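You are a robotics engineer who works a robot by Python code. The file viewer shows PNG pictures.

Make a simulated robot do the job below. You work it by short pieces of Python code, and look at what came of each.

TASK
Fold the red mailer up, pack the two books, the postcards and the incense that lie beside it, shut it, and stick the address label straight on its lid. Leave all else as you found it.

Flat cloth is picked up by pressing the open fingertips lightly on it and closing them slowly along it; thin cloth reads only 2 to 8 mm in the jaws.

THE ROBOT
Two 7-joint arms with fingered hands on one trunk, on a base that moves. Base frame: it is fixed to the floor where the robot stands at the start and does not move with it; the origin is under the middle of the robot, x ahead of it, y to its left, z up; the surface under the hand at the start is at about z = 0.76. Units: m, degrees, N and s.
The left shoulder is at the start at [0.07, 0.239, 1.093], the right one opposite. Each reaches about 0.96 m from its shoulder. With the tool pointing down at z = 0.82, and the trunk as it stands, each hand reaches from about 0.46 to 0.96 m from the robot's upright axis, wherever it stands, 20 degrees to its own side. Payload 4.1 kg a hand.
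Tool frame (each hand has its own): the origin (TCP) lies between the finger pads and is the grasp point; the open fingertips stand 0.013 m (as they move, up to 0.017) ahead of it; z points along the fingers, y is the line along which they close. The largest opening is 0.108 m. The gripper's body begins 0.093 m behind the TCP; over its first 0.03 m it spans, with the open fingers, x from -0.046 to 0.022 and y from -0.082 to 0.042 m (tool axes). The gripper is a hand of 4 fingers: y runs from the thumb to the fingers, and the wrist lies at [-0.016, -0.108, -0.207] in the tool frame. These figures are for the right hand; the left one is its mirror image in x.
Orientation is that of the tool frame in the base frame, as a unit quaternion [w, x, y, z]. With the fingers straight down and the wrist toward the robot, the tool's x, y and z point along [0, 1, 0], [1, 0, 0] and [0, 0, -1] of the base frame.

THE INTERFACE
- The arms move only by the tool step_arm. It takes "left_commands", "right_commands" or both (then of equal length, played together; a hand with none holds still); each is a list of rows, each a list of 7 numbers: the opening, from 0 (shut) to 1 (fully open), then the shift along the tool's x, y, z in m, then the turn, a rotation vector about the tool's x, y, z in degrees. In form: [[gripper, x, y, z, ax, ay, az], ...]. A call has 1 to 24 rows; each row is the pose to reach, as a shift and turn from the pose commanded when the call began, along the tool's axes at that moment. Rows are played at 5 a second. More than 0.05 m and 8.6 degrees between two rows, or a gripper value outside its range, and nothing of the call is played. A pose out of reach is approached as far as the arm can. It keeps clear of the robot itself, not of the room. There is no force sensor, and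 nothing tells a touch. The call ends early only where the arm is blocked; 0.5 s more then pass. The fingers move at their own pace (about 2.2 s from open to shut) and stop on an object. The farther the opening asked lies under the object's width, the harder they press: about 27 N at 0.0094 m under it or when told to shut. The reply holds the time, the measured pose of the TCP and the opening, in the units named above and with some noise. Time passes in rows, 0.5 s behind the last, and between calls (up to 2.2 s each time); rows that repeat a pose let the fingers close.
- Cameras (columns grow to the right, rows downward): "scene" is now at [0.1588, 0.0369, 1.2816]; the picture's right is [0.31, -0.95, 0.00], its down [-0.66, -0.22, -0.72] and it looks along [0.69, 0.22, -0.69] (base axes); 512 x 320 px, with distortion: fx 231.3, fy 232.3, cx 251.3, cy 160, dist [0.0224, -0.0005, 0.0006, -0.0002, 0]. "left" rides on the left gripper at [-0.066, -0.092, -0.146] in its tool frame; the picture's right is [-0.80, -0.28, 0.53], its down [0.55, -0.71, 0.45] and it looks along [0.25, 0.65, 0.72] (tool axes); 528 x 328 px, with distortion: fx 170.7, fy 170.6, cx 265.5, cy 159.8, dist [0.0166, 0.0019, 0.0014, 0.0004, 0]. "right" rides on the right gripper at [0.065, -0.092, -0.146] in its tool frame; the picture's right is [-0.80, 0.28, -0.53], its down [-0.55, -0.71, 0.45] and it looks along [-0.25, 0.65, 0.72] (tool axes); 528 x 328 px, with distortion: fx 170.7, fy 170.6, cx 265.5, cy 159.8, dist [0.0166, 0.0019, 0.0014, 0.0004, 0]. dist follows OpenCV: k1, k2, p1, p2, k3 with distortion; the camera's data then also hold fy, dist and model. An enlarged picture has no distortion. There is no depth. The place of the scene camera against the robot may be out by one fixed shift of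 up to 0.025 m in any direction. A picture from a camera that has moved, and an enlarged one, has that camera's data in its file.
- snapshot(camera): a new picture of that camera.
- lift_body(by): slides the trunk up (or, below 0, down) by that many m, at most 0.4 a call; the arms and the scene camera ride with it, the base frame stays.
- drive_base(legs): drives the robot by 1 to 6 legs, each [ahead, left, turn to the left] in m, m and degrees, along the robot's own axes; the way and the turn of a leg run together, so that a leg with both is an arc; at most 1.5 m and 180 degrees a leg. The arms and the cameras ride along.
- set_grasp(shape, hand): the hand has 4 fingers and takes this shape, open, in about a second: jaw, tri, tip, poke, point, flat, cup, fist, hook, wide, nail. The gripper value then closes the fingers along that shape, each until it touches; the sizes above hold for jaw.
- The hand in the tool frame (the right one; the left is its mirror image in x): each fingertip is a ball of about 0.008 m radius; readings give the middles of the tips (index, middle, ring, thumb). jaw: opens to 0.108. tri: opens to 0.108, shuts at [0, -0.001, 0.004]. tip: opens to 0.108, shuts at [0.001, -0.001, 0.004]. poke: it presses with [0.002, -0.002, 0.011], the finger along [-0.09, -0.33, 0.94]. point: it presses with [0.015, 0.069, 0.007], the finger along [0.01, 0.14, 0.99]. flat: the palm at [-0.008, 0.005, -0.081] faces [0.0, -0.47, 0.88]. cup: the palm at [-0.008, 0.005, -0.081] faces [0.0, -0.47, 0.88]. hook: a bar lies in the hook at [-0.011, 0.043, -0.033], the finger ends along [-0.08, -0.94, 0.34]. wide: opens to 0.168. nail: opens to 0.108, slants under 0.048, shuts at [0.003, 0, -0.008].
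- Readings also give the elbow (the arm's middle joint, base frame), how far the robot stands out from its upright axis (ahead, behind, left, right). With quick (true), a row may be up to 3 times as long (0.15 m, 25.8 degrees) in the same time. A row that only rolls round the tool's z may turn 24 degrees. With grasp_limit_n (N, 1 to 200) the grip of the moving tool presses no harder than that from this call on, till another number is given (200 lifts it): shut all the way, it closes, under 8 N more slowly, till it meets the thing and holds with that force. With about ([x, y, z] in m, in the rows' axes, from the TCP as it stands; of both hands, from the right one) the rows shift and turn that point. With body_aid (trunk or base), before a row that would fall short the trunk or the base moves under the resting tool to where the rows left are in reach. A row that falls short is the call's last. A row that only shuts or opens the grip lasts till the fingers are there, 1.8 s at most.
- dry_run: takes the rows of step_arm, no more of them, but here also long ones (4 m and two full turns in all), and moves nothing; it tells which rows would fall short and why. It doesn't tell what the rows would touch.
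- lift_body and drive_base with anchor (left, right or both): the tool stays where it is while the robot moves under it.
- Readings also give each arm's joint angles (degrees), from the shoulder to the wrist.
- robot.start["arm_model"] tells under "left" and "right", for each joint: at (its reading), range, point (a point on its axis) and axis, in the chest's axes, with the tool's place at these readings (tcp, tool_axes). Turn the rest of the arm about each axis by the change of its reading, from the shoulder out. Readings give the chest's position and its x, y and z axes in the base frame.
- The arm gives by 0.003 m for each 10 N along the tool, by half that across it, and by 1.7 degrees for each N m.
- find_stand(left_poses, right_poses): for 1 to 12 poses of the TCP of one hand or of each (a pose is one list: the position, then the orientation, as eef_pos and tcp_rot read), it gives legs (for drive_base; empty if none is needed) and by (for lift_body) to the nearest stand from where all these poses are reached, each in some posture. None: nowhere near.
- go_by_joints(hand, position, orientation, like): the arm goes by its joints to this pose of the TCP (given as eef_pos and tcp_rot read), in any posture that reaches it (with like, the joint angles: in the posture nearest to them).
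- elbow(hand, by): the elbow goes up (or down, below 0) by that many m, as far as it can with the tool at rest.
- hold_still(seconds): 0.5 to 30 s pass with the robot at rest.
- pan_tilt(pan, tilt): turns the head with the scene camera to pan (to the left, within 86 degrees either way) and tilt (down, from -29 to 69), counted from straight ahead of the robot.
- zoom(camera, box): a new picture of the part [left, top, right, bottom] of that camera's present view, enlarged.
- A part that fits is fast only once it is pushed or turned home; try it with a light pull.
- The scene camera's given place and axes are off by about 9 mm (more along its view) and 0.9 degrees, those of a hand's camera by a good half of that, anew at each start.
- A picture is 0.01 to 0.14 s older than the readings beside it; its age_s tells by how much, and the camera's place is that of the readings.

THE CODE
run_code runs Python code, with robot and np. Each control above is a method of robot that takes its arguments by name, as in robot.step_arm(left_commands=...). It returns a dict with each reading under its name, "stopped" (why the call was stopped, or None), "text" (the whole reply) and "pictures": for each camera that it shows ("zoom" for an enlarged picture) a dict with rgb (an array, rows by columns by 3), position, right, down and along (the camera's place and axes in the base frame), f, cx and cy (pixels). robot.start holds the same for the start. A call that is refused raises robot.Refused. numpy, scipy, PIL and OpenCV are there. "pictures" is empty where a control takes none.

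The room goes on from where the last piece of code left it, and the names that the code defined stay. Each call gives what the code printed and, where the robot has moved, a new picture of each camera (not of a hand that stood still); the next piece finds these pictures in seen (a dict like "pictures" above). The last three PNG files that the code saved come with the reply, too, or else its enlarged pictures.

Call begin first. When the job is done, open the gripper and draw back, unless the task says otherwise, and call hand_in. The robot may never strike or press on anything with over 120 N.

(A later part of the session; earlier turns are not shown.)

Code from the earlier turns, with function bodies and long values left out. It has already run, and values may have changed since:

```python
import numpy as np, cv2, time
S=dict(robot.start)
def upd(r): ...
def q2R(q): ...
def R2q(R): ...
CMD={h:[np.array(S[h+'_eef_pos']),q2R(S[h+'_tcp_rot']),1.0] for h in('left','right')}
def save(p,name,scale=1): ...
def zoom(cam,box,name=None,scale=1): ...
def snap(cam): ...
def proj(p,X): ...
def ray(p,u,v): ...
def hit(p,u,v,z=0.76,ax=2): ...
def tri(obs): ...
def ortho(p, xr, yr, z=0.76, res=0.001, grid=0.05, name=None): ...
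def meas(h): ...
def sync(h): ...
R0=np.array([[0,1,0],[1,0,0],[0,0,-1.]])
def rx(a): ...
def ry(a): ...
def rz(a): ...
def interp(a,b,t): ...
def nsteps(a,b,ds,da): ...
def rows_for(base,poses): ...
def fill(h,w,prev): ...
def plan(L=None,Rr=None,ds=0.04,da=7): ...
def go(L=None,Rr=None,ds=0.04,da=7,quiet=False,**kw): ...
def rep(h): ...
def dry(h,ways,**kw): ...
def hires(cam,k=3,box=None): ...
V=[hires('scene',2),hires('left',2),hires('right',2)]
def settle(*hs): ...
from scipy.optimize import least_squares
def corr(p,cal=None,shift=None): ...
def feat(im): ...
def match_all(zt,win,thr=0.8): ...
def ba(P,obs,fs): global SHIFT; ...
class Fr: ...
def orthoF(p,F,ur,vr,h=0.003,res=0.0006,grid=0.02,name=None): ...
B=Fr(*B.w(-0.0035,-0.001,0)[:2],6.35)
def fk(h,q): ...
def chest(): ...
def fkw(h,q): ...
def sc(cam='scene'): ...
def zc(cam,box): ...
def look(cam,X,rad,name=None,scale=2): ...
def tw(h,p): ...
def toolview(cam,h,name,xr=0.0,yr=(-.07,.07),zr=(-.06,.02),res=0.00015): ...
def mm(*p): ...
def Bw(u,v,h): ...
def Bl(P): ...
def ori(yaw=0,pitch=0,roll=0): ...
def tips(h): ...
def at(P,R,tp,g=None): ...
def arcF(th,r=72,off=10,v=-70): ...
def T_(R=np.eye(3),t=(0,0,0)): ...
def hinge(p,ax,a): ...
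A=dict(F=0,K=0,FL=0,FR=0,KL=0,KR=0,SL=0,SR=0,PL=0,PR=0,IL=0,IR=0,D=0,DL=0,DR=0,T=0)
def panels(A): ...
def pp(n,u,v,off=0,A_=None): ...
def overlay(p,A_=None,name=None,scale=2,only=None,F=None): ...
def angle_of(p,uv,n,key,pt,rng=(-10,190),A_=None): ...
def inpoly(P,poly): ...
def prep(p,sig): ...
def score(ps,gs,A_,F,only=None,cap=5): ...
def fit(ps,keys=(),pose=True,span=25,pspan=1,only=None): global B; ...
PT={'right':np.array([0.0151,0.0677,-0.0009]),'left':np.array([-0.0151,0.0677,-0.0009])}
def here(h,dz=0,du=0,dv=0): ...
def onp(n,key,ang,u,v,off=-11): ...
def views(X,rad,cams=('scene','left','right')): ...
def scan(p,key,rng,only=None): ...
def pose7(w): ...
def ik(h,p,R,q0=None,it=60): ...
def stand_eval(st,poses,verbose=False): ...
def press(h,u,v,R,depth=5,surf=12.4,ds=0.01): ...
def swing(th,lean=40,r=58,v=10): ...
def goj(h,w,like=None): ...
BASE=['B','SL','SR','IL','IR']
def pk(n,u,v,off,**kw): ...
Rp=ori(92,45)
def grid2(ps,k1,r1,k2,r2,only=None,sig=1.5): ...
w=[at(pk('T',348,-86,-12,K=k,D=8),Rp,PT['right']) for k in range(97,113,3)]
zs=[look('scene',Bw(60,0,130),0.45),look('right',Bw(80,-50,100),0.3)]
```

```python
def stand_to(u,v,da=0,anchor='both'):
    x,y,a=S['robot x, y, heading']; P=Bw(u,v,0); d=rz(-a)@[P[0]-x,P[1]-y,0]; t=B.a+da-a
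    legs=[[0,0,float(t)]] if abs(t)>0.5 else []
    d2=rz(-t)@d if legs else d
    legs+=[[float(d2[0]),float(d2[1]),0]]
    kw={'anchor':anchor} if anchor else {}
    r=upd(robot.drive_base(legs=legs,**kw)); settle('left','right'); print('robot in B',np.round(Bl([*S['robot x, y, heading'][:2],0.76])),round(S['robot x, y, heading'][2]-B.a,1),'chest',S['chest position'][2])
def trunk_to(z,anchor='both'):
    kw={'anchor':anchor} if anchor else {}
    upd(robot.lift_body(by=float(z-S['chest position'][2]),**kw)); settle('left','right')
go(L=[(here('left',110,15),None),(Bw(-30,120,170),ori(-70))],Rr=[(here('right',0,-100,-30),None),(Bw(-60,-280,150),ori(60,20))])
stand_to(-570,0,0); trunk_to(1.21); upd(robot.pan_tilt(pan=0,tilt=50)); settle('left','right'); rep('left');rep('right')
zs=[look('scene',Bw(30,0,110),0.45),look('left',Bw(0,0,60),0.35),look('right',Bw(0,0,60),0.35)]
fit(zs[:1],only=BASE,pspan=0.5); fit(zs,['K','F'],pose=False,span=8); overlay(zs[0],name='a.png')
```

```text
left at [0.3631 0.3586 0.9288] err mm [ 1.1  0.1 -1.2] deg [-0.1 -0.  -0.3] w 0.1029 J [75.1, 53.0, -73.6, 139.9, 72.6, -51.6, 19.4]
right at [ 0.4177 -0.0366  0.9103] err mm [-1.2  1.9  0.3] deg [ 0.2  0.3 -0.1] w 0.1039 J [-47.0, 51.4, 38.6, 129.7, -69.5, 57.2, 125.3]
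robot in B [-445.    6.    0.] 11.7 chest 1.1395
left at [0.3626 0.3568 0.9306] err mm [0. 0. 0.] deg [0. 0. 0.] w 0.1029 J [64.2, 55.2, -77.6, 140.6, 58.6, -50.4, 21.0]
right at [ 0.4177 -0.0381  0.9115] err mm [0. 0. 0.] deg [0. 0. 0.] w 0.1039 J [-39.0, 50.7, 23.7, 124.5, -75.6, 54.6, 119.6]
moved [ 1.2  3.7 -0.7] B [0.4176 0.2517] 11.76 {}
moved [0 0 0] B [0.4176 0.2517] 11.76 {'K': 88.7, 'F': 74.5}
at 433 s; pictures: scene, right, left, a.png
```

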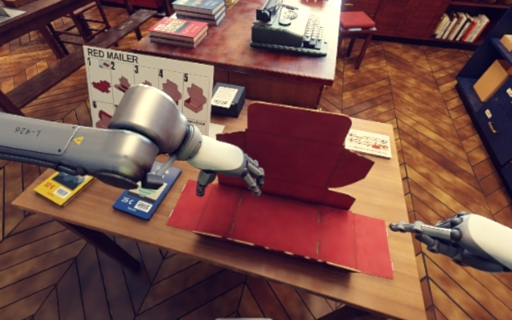

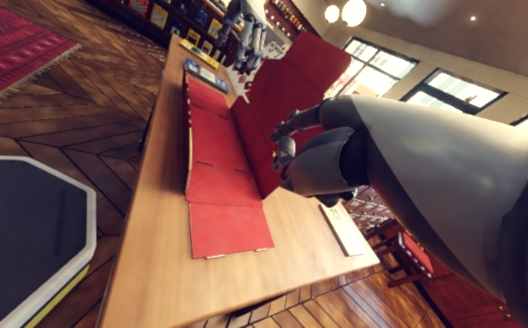

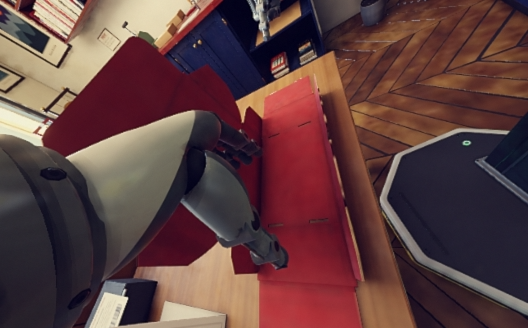

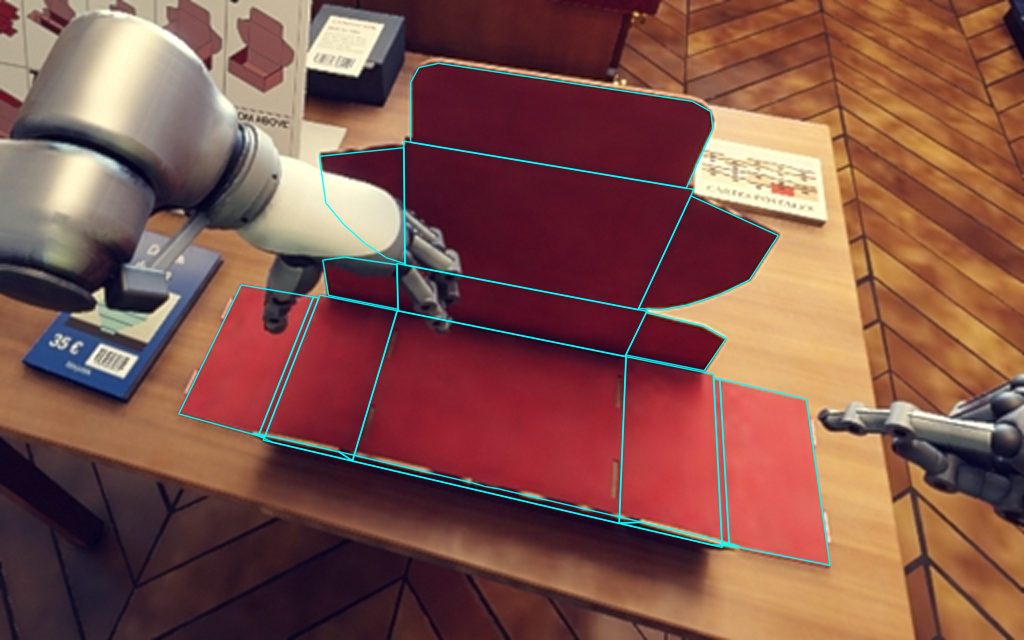

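```python
def stand_to(u,v,da=0,anchor='both',turn_first=False):
    x,y,a=S['robot x, y, heading']; P=Bw(u,v,0); t=B.a+da-a; d=rz(-a-(t if turn_first else 0))@[P[0]-x,P[1]-y,0]
    legs=[[float(d[0]),float(d[1]),0]] if np.hypot(d[0],d[1])>0.005 else []
    if abs(t)>0.5: legs=[[0,0,float(t)]]+legs if turn_first else legs+[[0,0,float(t)]]
    kw={'anchor':anchor} if anchor else {}
    r=upd(robot.drive_base(legs=legs,**kw)); settle('left','right'); print('robot in B',np.round(Bl([*S['robot x, y, heading'][:2],0.76])),round(S['robot x, y, heading'][2]-B.a,1),'chest',S['chest position'][2])
stand_to(-590,0,0); rep('left'); rep('right')
w=at((-130,-200,170),ori(45,20),PT['right']); print(stand_eval((0,0,0,0),{'right':[w]},True))
```

```text
robot in B [-588.    0.    0.] -0.2 chest 1.2095
left at [0.3629 0.3557 0.9298] err mm [0. 0. 0.] deg [0. 0. 0.] w 0.1029 J [65.5, 63.6, -74.5, 124.9, 74.2, -43.5, 7.5]
right at [ 0.4172 -0.0384  0.9109] err mm [0. 0. 0.] deg [0. 0. 0.] w 0.1039 J [8.5, 54.9, -7.1, 100.9, -80.4, 58.9, 126.1]
right [ 13.  92. -58. 134. -29. -10.  91.] elbow [-468. -625.  442.]
[10]
at 439 s; pictures: scene
```

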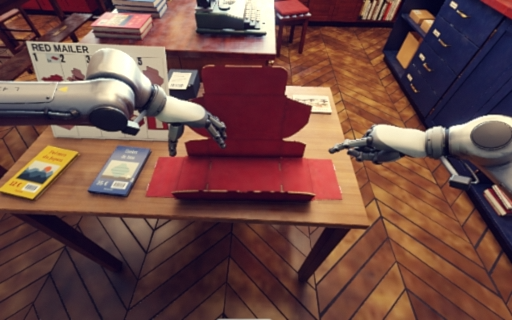

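```python
Rp=ori(40,25)
goj('right',at((-150,-150,170),Rp,PT['right']),[45,55,-95,115,-30,-55,100])
z=look('scene',Bw(30,0,110),0.45); fit(z,only=BASE+['D','T','DR'],pspan=0.4)
Rv=B.R@rx(-1.5)@rz(-90)@R0
go(L=[(Bw(8,10,130),Rv,0.8),(None,None,0.8)]); settle('left')
go(L=[(Bw(8,10,35),Rv)],quiet=True); go(L=[press('left',8,10,Rv,5)],ds=0.008)
w=[at(pk('F',-153,-50,-30),Rp,PT['right'])]+[at(pk('F',-153,-50,-10,F=f),Rp,PT['right']) for f in range(72,113,8)]
dry('right',w)
```

```text
right at [0.2753 0.0177 0.9003] err mm [0. 0. 0.] deg [0. 0. 0.] w 0.1039 J [20.0, 86.1, -73.1, 139.6, -42.9, -27.2, 100.1]
moved [-0.3  2.5  0.4] B [0.4167 0.2541] 12.15 {}
left at [0.4209 0.2662 0.8906] err mm [-1.5  0.7  0.6] deg [-0.1 -0.1 -0.2] w 0.0844 J [69.7, 45.0, -75.0, 104.8, 92.5, -46.1, -22.7]
left at [0.4244 0.2649 0.7763] err mm [ 2.  -0.6  3.6] deg [0.2 0.1 0.4] w 0.0851 J [62.2, 38.3, -79.3, 94.8, 88.1, -40.5, -29.3]
every row is in reach
right fingertips at the last pose, as now bent (base frame): [[0.364, 0.191, 0.831], [0.325, 0.1, 0.854], [0.335, 0.086, 0.858], [0.34, 0.154, 0.843]]
at 446 s; pictures: scene, right, left, 566_zoom.png
```

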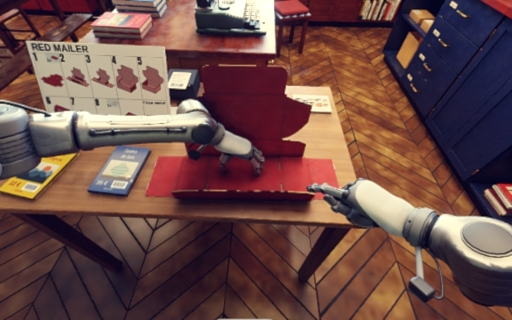

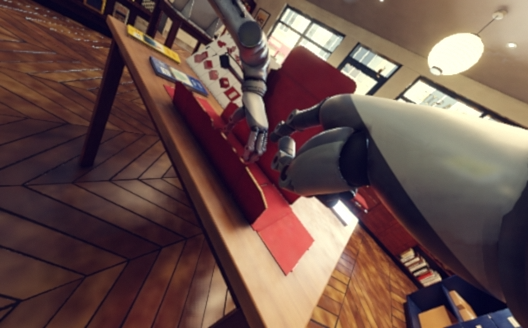

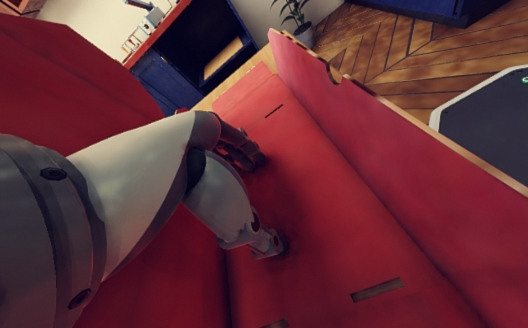

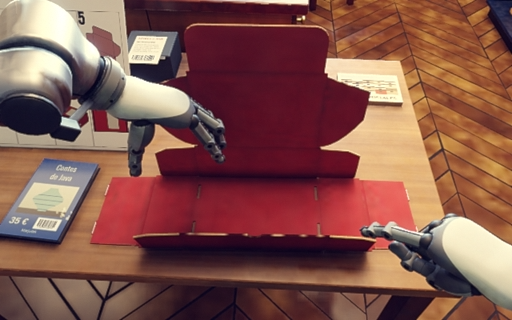

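```python
Rp=ori(22,28)
go(Rr=[at((-160,-50,100),Rp,PT['right'])],quiet=True); settle('right')
go(Rr=[at(pk('F',-153,-40,-25),Rp,PT['right'])]+[at(pk('F',-153,-40,-10,F=f),Rp,PT['right']) for f in range(72,113,8)],ds=0.012)
upd(robot.hold_still(seconds=8))
go(Rr=[at(pk('F',-153,-40,-10,F=f),Rp,PT['right']) for f in range(104,63,-8)]+[at((-150,-190,70),ori(20,20),PT['right'])],ds=0.02)
upd(robot.hold_still(seconds=2))
zs=[look('scene',Bw(0,0,60),0.35),look('left',Bw(-60,0,60),0.25),look('right',Bw(-60,0,60),0.3)]
A['F']=87; fit(zs[:1],only=BASE,pspan=0.3); fit(zs,['F'],pose=False,span=10); overlay(zs[0],name='a.png'); overlay(zs[1],name='b.png')
```

```text
right at [0.3199 0.155  0.7977] err mm [-0.  -0.2 -1.4] deg [ 0.3 -0.3  0. ] w 0.0 J [24.1, 46.9, -80.9, 123.1, -37.6, -60.2, 88.6]
right at [ 0.264  -0.0099  0.8045] err mm [-0.5 -0.2 -1.5] deg [ 0.5 -0.3 -0.3] w 0.0 J [12.4, 73.7, -79.6, 134.7, -43.9, -51.2, 99.7]
moved [ 3.6 -1.5 -0.3] B [0.4205 0.2534] 11.83 {}
moved [0 0 0] B [0.4205 0.2534] 11.83 {'F': 82.2}
at 465 s; pictures: scene, right, a.png, b.png
```

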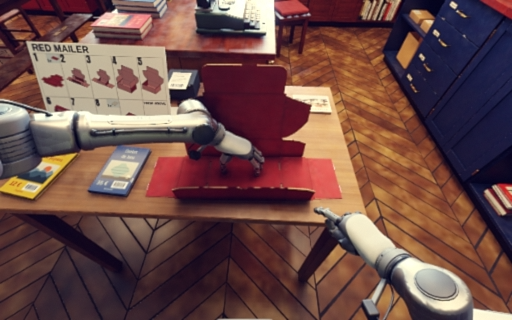

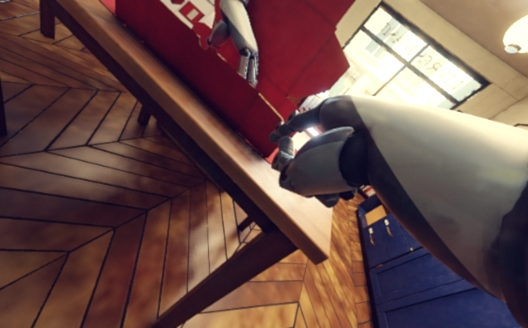

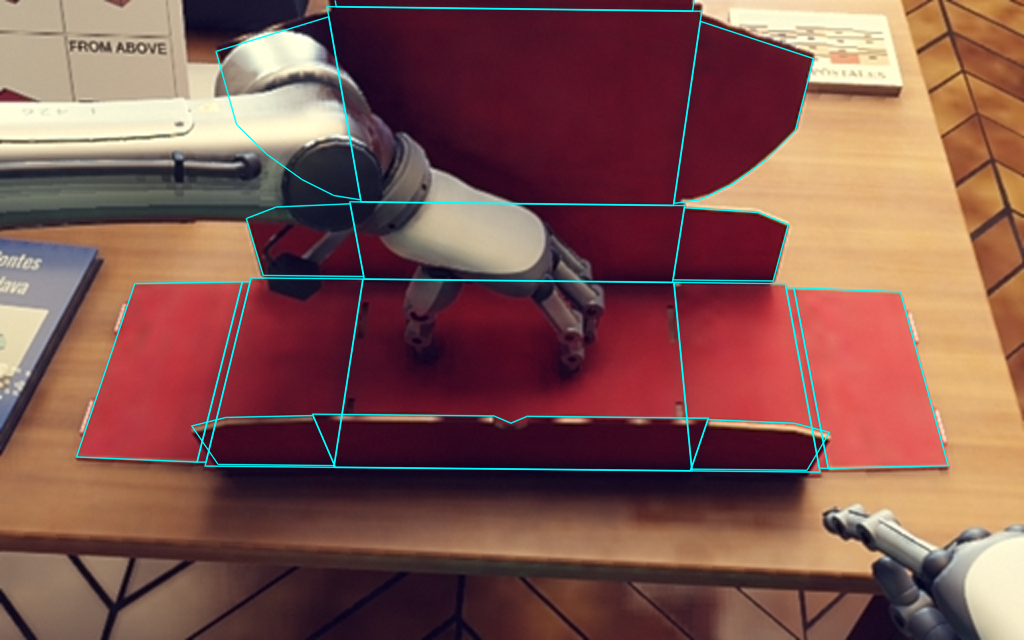

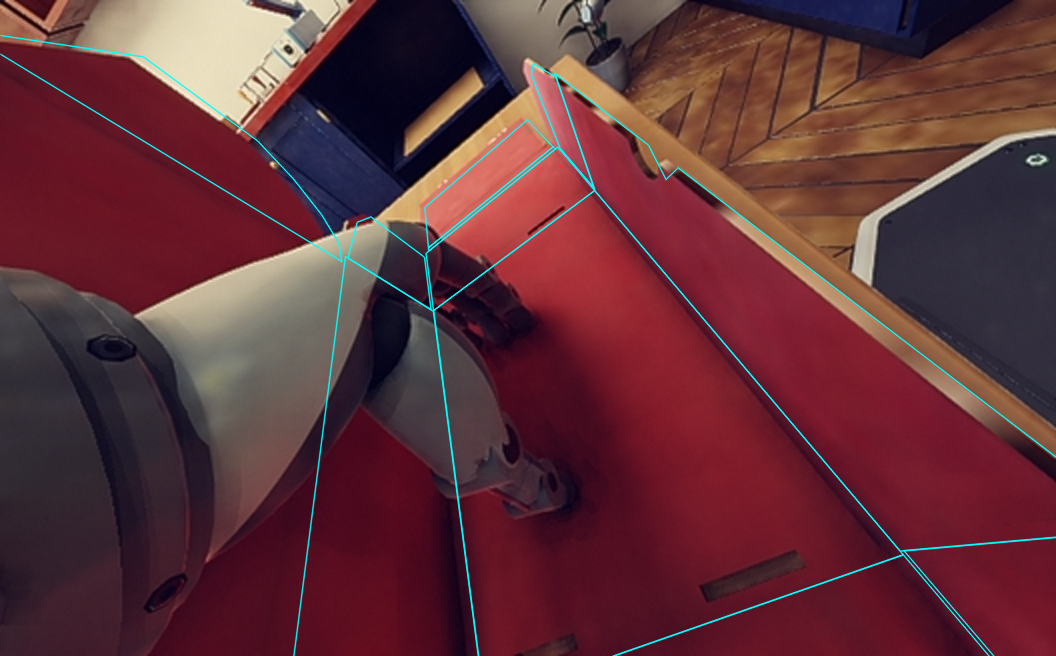

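```python
Rp=ori(22,28)
go(Rr=[at(pk('F',-153,-40,-25),Rp,PT['right'])],quiet=True)
go(Rr=[at(pk('F',-153,-40,-10,F=f),Rp,PT['right']) for f in range(85,118,8)],ds=0.012)
upd(robot.hold_still(seconds=8))
go(Rr=[at(pk('F',-153,-40,-10,F=f),Rp,PT['right']) for f in range(109,68,-8)]+[at((-130,-180,55),ori(15,20),PT['right'])],ds=0.02)
upd(robot.hold_still(seconds=3))
zs=[look('scene',Bw(0,0,60),0.35),look('left',Bw(-60,0,60),0.25)]
A['F']=87; fit(zs[:1],only=BASE,pspan=0.3); fit(zs,['F'],pose=False,span=8); overlay(zs[1],name='b.png')
```

```text
right at [0.3282 0.1555 0.7956] err mm [-0.8 -0.8 -1.7] deg [ 0.1 -0.  -0.2] w 0.1037 J [24.9, 46.6, -80.5, 122.1, -36.4, -60.2, 88.5]
right at [0.2787 0.0086 0.789 ] err mm [-1.8  0.1 -2. ] deg [ 0.6 -0.2 -0.3] w 0.1035 J [13.8, 67.0, -79.9, 132.7, -40.0, -58.4, 97.4]
moved [-0.6 -0.2  0. ] B [0.42  0.253] 11.85 {}
moved [0 0 0] B [0.42  0.253] 11.85 {'F': 90.1}
at 482 s; pictures: scene, right, b.png
```

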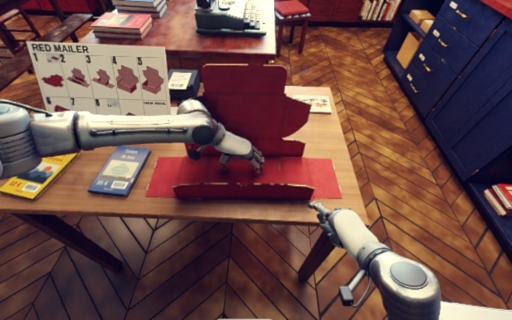

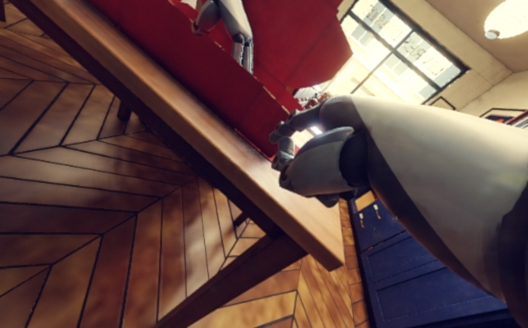

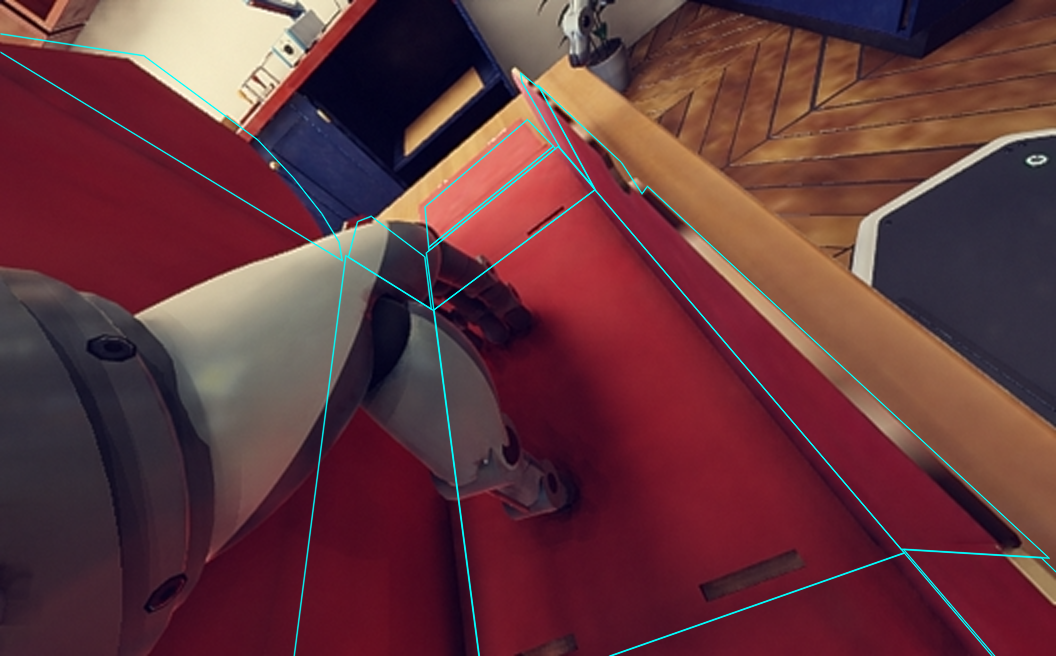

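```python
def ear_path(n,h,angs,yawf,pitch,r=58,hh=42,off=-10):
    s=1 if n[1]=='L' else -1; su=-1 if n[0]=='F' else 1
    return [at(pk(n,su*(83+hh),s*(119.5+r),off,**{n:a}),ori(yawf(a),pitch),PT[h]) for a in angs]
yf=lambda a:15+max(0,a)*0.55
w=ear_path('FR','right',[-10]+list(range(0,113,8)),yf,20)
dry('right',w)
go(Rr=w,ds=0.01)
upd(robot.hold_still(seconds=7))
A['FR']=112; zs=[look('scene',Bw(-30,-100,50),0.2),look('left',Bw(-40,-110,40),0.15)]; overlay(zs[0],name='a.png')
go(Rr=ear_path('FR','right',range(104,63,-8),yf,20)+[at((-40,-210,60),ori(60,20),PT['right'])],ds=0.015)
upd(robot.hold_still(seconds=2))
A['FR']=85; zs=[look('scene',Bw(-30,-100,50),0.2),look('left',Bw(-40,-110,40),0.15),look('right',Bw(-40,-110,40),0.15)]
fit(zs,['FR'],pose=False,span=15,only=['FR']); overlay(zs[0],name='b.png'); overlay(zs[2],name='c.png')
```

```text
every row is in reach
right fingertips at the last pose, as now bent (base frame): [[0.417, 0.142, 0.803], [0.44, 0.05, 0.835], [0.456, 0.045, 0.839], [0.42, 0.101, 0.819]]
right at [0.4305 0.0785 0.7801] err mm [ 0.  -0.8 -0.8] deg [ 0.4 -0.3 -0.2] w 0.0003 J [38.7, 58.2, -70.2, 85.8, -37.9, 32.3, 84.6]
right at [ 0.4191 -0.0266  0.7948] err mm [ 0.5 -1.  -1.2] deg [ 0.2 -0.2 -0.1] w 0.0001 J [21.8, 70.0, -56.9, 96.5, -37.2, 23.1, 87.6]
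moved [0 0 0] B [0.42  0.253] 11.85 {'FR': 86.4}
at 501 s; pictures: scene, right, a.png, b.png, c.png
```

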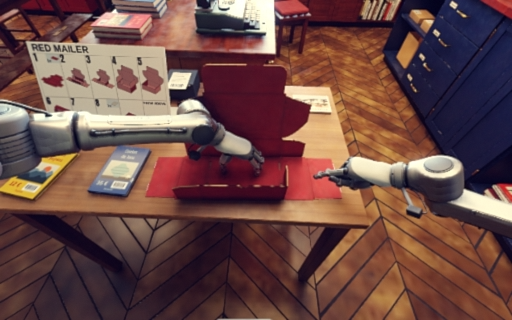

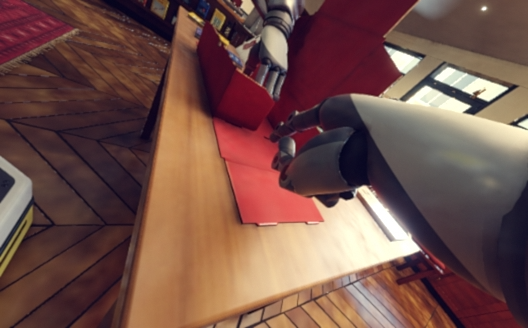

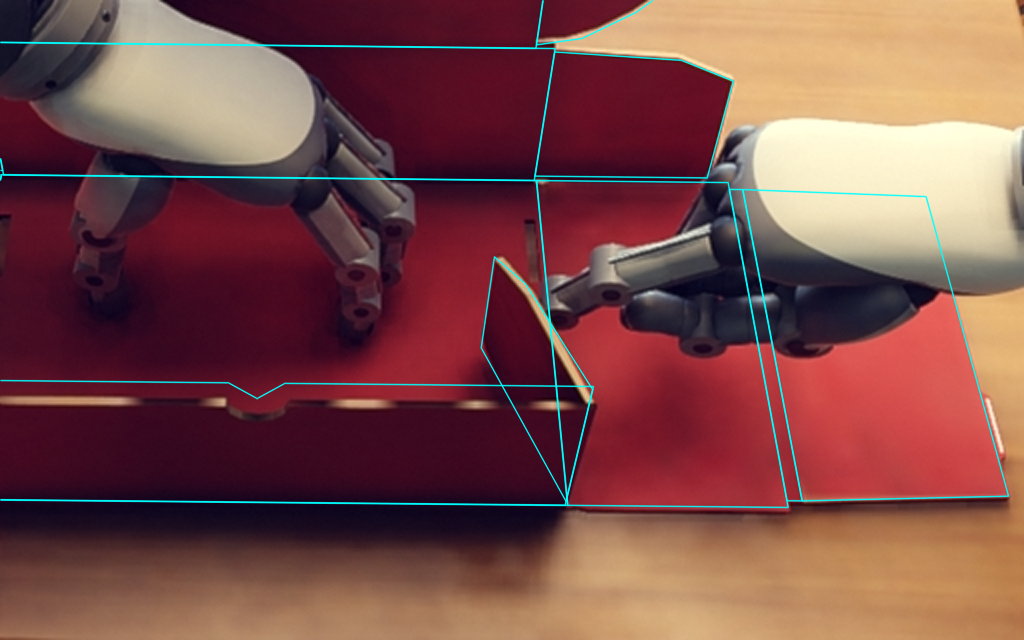

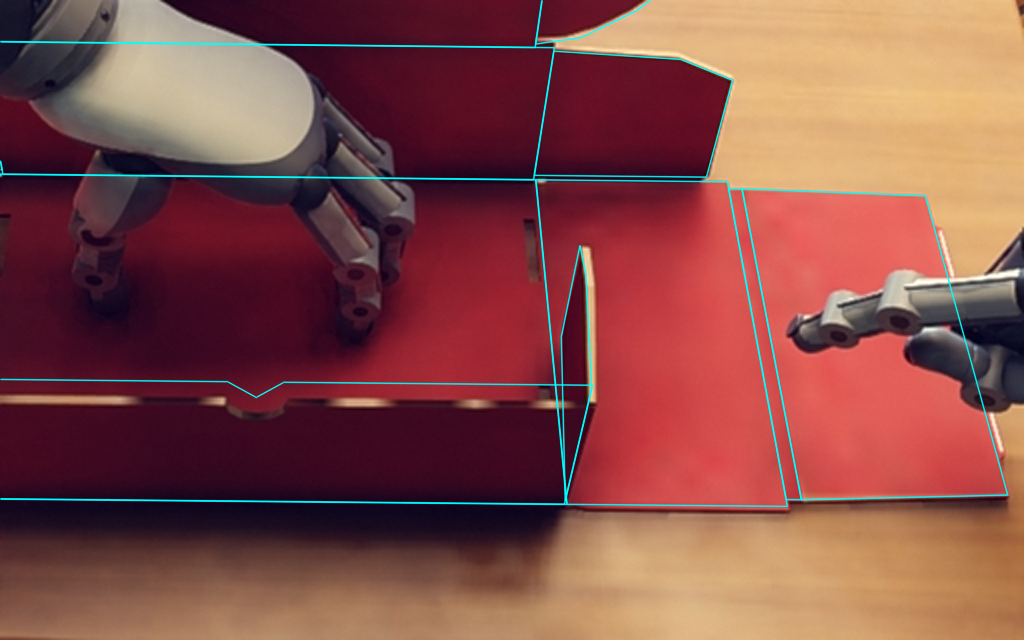

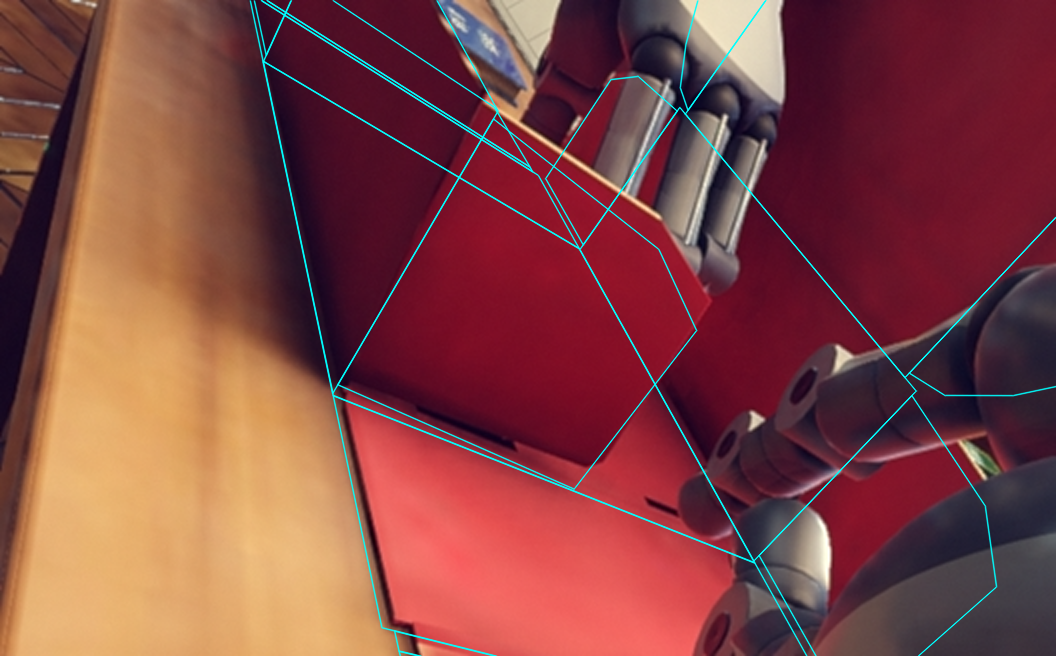

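```python
A['F']=86
yk=lambda a:90-max(0,a)*0.1
w=[at((95,-235,50),ori(90,20),PT['right'])]+ear_path('KR','right',[-12]+list(range(0,113,8)),yk,20,r=62,hh=42)
dry('right',w)
go(Rr=w[:1],quiet=True); settle('right')
go(Rr=w[1:],ds=0.01)
upd(robot.hold_still(seconds=7))
A['KR']=112; zs=[look('scene',Bw(30,-100,50),0.2)]; overlay(zs[0],name='a.png')
go(Rr=ear_path('KR','right',range(104,63,-8),yk,20,r=62)+[at((10,-230,70),ori(70,20),PT['right'])],ds=0.015)
upd(robot.hold_still(seconds=2))
A['KR']=85; zs=[look('scene',Bw(30,-100,50),0.2),look('right',Bw(20,-110,40),0.15)]
fit(zs[:1],['KR','FR'],pose=False,span=15,only=['KR','FR']); overlay(zs[0],name='b.png')
```

```text
every row is in reach
right fingertips at the last pose, as now bent (base frame): [[0.464, 0.154, 0.805], [0.49, 0.062, 0.836], [0.506, 0.057, 0.841], [0.468, 0.112, 0.821]]
right at [0.4769 0.0893 0.7834] err mm [-2.8 -1.9  1. ] deg [-0.1  0.4  0.1] w 0.0001 J [65.7, 56.7, -110.2, 85.0, 15.5, 29.8, 47.4]
right at [ 0.4806 -0.0356  0.8073] err mm [-2.4 -0.7  1.3] deg [-0.   0.2  0.4] w 0.1036 J [62.5, 71.4, -109.6, 90.2, 17.9, 32.8, 44.2]
moved [0 0 0] B [0.42  0.253] 11.85 {'KR': 86.2, 'FR': 87.6}
at 521 s; pictures: scene, right, a.png, b.png
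```

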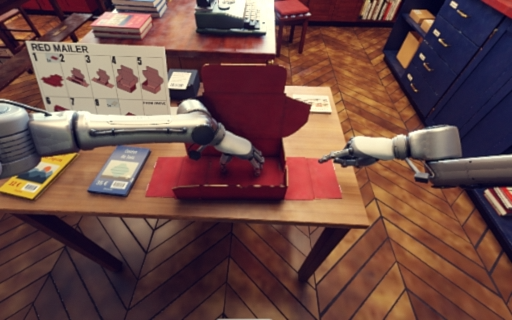

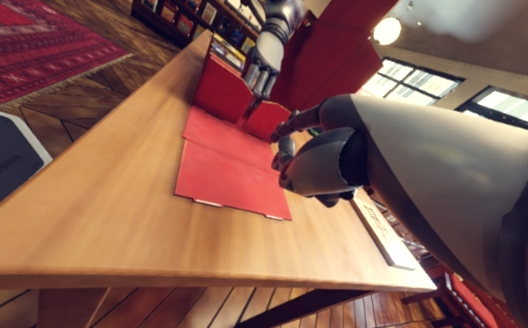

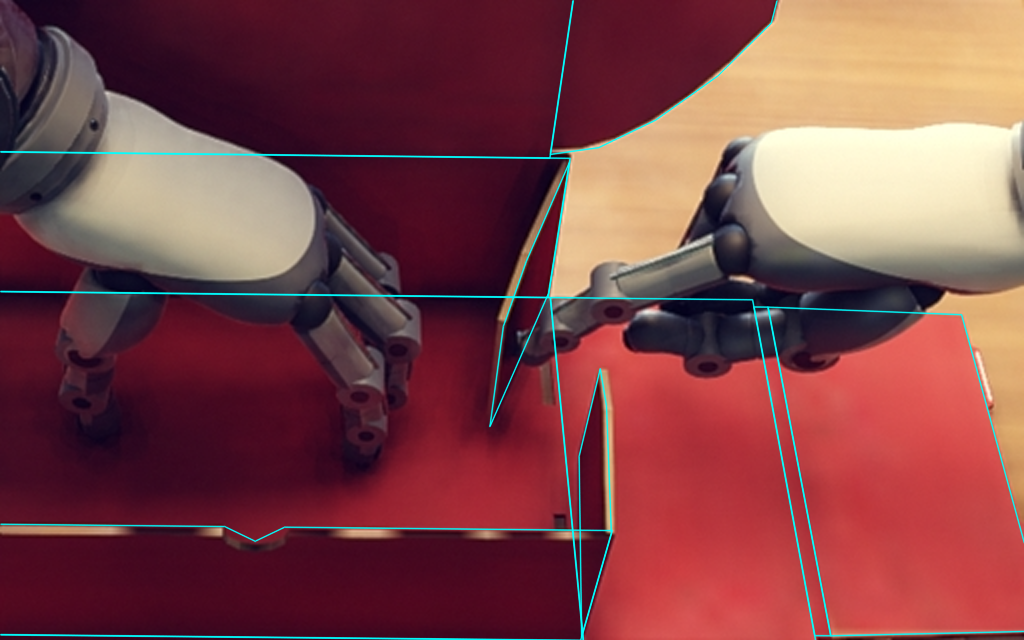

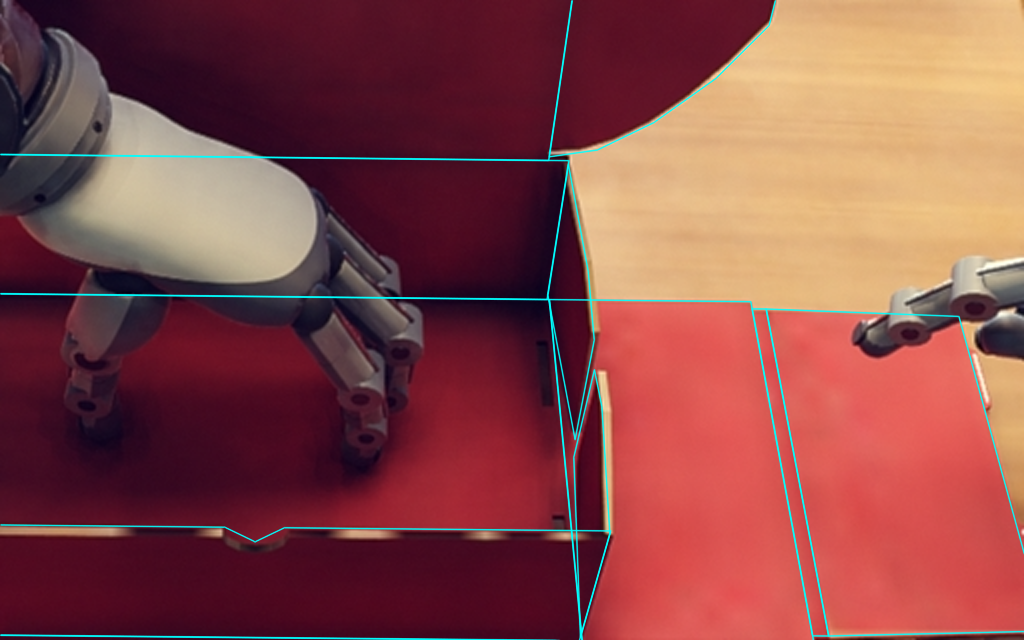

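```python
TB=Fr(*Fr(0.4225,0.251,6.4).w(-0.148,0,0)[:2],9.5)   # table frame: origin on the near edge
Xc,res=tri([(corr(V[0]),302,39),(corr(V[1]),521,172)]); print('card top right',TB.l(Xc),res, 'card foot',TB.l([0.515,0.54,0.76]))
print('box in table frame',TB.l(B.o),B.a-TB.a)
def carry(h,Bn):
    """pose of hand h if it rides with the box from B to Bn"""
    return (Bn.w(B.l(CMD[h][0])),Bn.R@B.R.T@CMD[h][1])
Bn=Fr(*TB.w(0.056,-0.015,0)[:2],TB.a)
go(Rr=[(here('right',90,-60,-40),None)],quiet=True)
go(L=[(here('left',1.5),None)],quiet=True)
go(L=[carry('left',Bn)],ds=0.006,da=1); B=Bn
go(L=[(here('left',30),None),(here('left',130,-10,30),None)],ds=0.03); 
stand_to(-600,0,0)
go(L=[(Bw(-110,230,170),ori(-45,10))]); settle('left')
z=look('scene',Bw(0,0,90),0.42); fit(z,only=BASE+['D','T','DR','DL'],pspan=1); overlay(z,name='a.png'); print(TB.l(B.o))
```

```text
card top right [0.4458 0.2618 0.2649] [0.0013 0.0013] card foot [0.2867 0.2618 0.    ]
box in table frame [ 0.1456 -0.0056  0.    ] 2.353749999999998
left at [0.3383 0.242  0.775 ] err mm [2.2 0.6 0.8] deg [ 0.4 -0.1  0.2] w 0.0852 J [57.9, 42.7, -82.8, 111.5, 70.9, -38.8, -13.7]
left at [0.3219 0.2695 0.904 ] err mm [ 0.6  0.2 -0.2] deg [-0.2 -0.3  0.2] w 0.0854 J [66.8, 54.2, -76.9, 125.4, 81.4, -43.9, -9.7]
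robot in B [-601.   -3.    0.] 0.3 chest 1.2101
left at [0.1868 0.4384 0.929 ] err mm [ 0.1  0.8 -1. ] deg [-0.1  0.1 -0.1] w 0.0854 J [33.3, 84.1, -59.1, 140.2, 37.9, -32.7, 39.4]
moved [ 6.9 -2.7  4.2] B [0.3404 0.2274] 13.71 {}
[ 0.0629 -0.0177  0.    ]
at 533 s; pictures: scene, right, left, a.png
```

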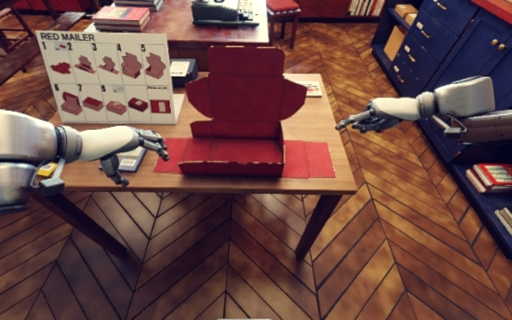

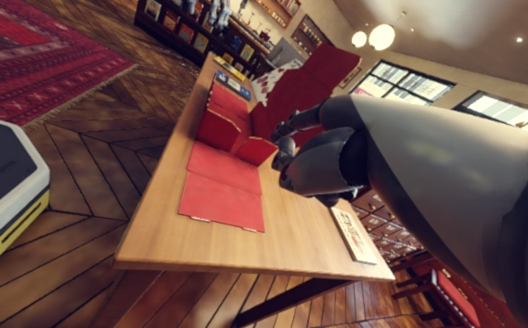

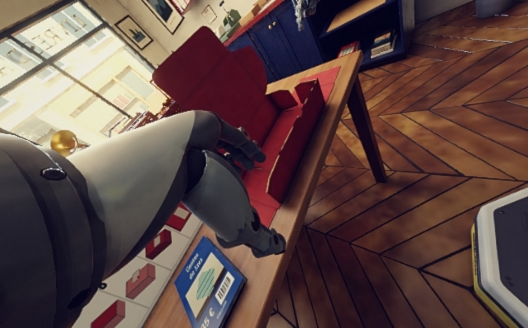

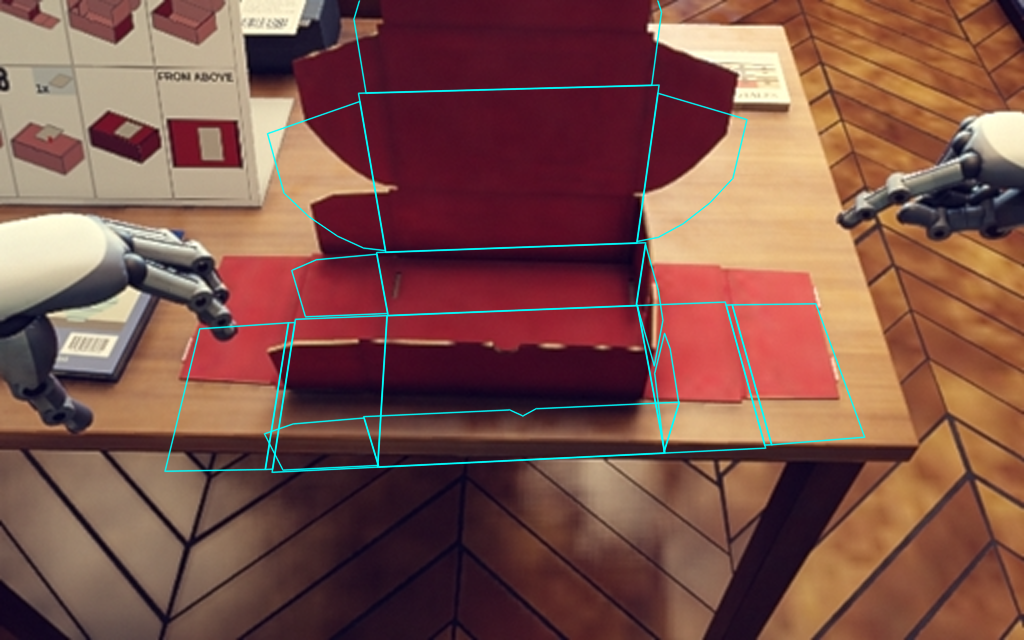

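```python
def corners_fit(p,pix,pts):
    """set B from picked pixels (2x picture) of known model points"""
    global B
    def f(x):
        F=Fr(x[0],x[1],x[2]); return (proj(p,F.w(np.array(pts)/1000))-(np.array(pix)+.5)/2+.5).ravel()
    s=least_squares(f,[B.o[0],B.o[1],B.a],x_scale=[.01,.01,1]); B=Fr(*s.x); print(s.x,np.abs(s.fun).max())
corners_fit(z,[(180,378),(838,397),(808,272),(223,257)],[(-77,295,3),(-77,-295,3),(76,-295,3),(76,295,3)])
zs=[z,look('left',Bw(0,0,60),0.35),look('right',Bw(0,0,60),0.35)]
fit(z,only=BASE+['D','T','DR','DL'],pspan=0.3); fit(zs,['F','K','FR','KR','FL','KL'],pose=False,span=10); overlay(z,name='a.png'); overlay(zs[2],name='b.png'); print(TB.l(B.o))
```

```text
[0.4065 0.2451 8.5955] 0.524443877184126
moved [ 3.2  2.2 -0.2] B [0.4093 0.2478] 8.42 {}
moved [0 0 0] B [0.4093 0.2478] 8.42 {'F': 81.8, 'K': 86.5, 'FR': 84.9, 'KR': 84.7, 'FL': -0.0, 'KL': 4.2}
[ 0.1342 -0.009   0.    ]
at 533 s; pictures: a.png, b.png
```

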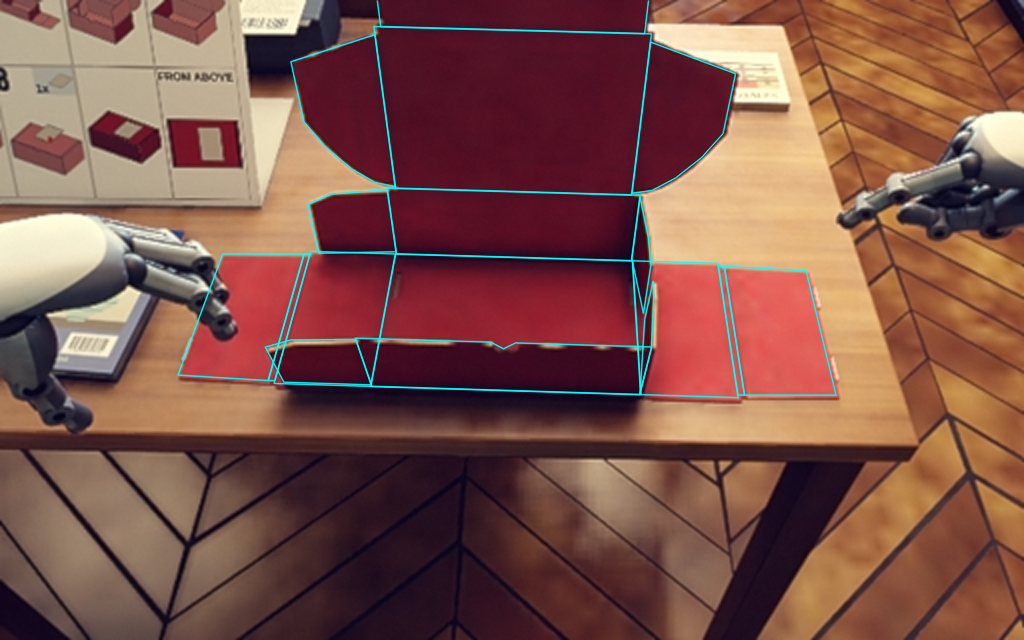

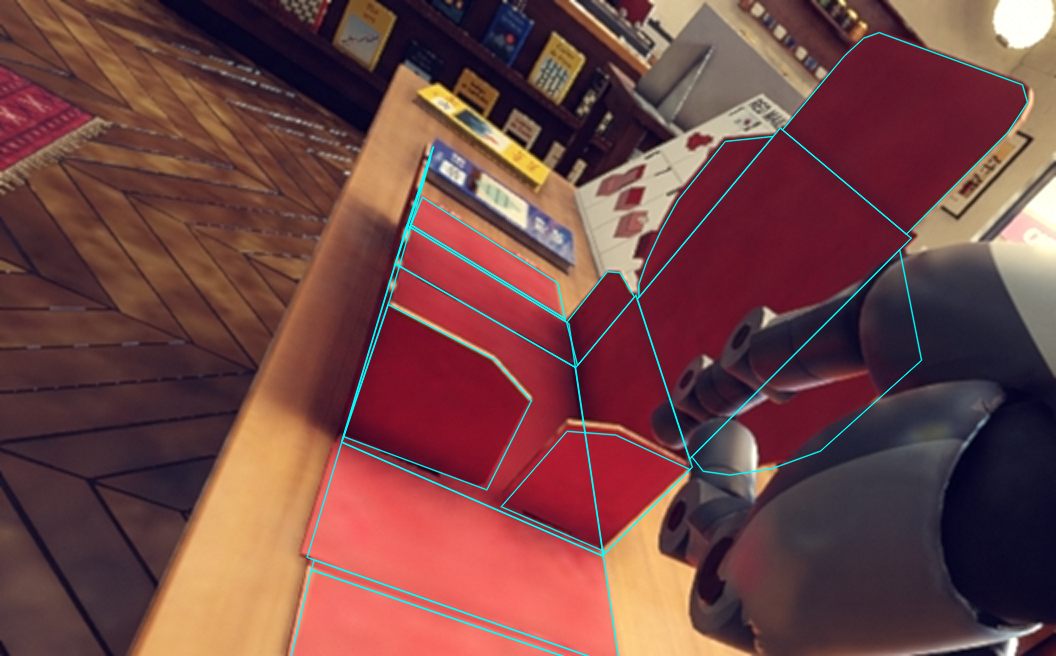

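```python
s0=swing(0,lean=30,r=55,v=25); up=(s0[0]+[0,0,0.08],s0[1],0.45)
go(L=[up,(None,None,0.45)],quiet=True); settle('left')
go(L=[s0],ds=0.02,quiet=True); go(L=[(None,None,0)]*2,grasp_limit_n=8)
Bn=Fr(*TB.w(0.056,-0.015,0)[:2],TB.a)
go(L=[carry('left',Bn)],ds=0.008,da=1); B=Bn
go(L=[(None,None,0.45)]*4,quiet=True); go(L=[(here('left',90),None),(Bw(-120,250,170),ori(-30,15))],quiet=True); settle('left')
z=look('scene',Bw(0,0,90),0.42); fit(z,only=BASE+['D','T','DR','DL'],pspan=1); overlay(z,name='a.png'); print(TB.l(B.o))
```

```text
left at [0.3153 0.2596 0.8179] err mm [0.5 0.5 0.6] deg [-0.  -0.1  0. ] w 0.0001 J [25.3, 34.5, -55.0, 113.8, 5.7, -53.7, 82.9]
left at [0.2399 0.2383 0.818 ] err mm [ 1.5 -0.2  0.7] deg [-0.1 -0.1  0. ] w 0.0001 J [17.1, 33.8, -57.5, 124.0, -4.2, -60.7, 85.1]
moved [-0.3  5.6  5.7] B [0.3319 0.2344] 15.18 {}
[ 0.0557 -0.0094  0.    ]
at 547 s; pictures: scene, left, a.png
```

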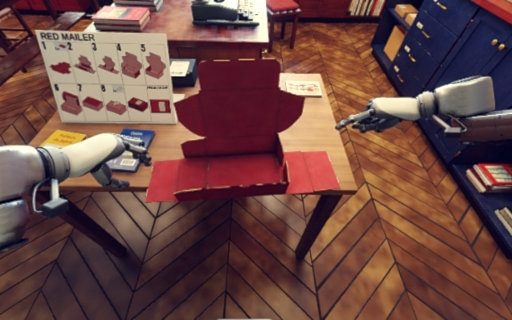

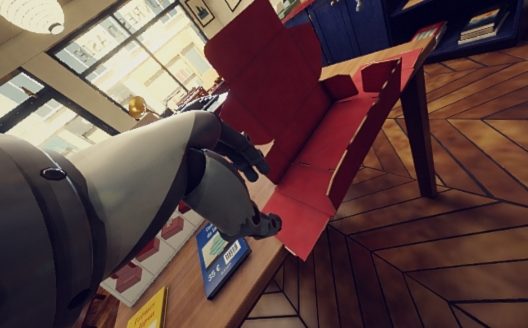

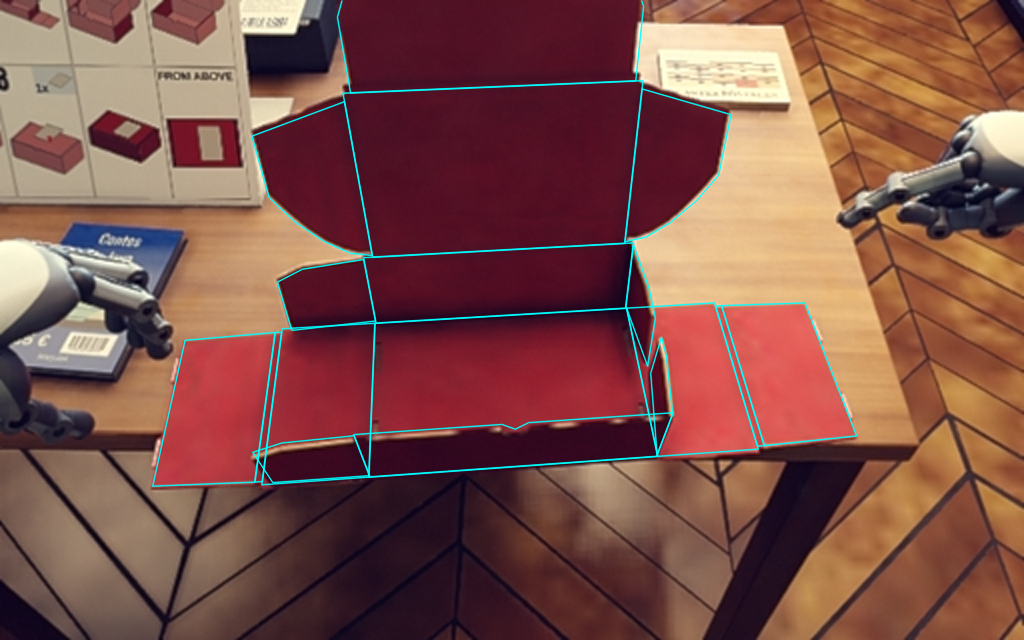

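```python
upd(robot.set_grasp(shape='jaw',hand='right')); CMD['right'][2]=1
upd(robot.set_grasp(shape='point',hand='left')); CMD['left'][2]=1
stand_to(-600,0,0)
z=look('scene',Bw(0,0,90),0.42); fit(z,only=BASE+['D','T','DR','DL'],pspan=0.3)
RvR=B.R@rx(1.5)@rz(90)@R0
go(Rr=[(Bw(0,-200,150),RvR,0.6),(Bw(5,-30,140),RvR,0.6)],quiet=True); settle('right')
go(Rr=[(Bw(5,-30,35),RvR)],quiet=True); go(Rr=[press('right',5,-30,RvR,5.5)],ds=0.008)
yf=lambda a:-15-max(0,a)*0.55
w=[at((-140,200,110),ori(-15,20),PT['left'])]+ear_path('FL','left',[-14]+list(range(0,113,8)),yf,20)
dry('left',w)
```

```text
robot in B [-599.    4.    0.] 0.1 chest 1.2082
moved [-0.8 -0.4 -0. ] B [0.3313 0.2338] 15.17 {}
right at [0.3432 0.2078 0.7754] err mm [-0.8  1.7  4.1] deg [-0.7 -0.2  0. ] w 0.0653 J [82.5, 36.5, -122.4, 79.4, -7.6, 22.3, 80.1]
every row is in reach
left fingertips at the last pose, as now bent (base frame): [[0.273, 0.327, 0.812], [0.251, 0.42, 0.844], [0.263, 0.432, 0.85], [0.256, 0.366, 0.828]]
at 559 s; pictures: scene, right, left, 658_zoom.png
```

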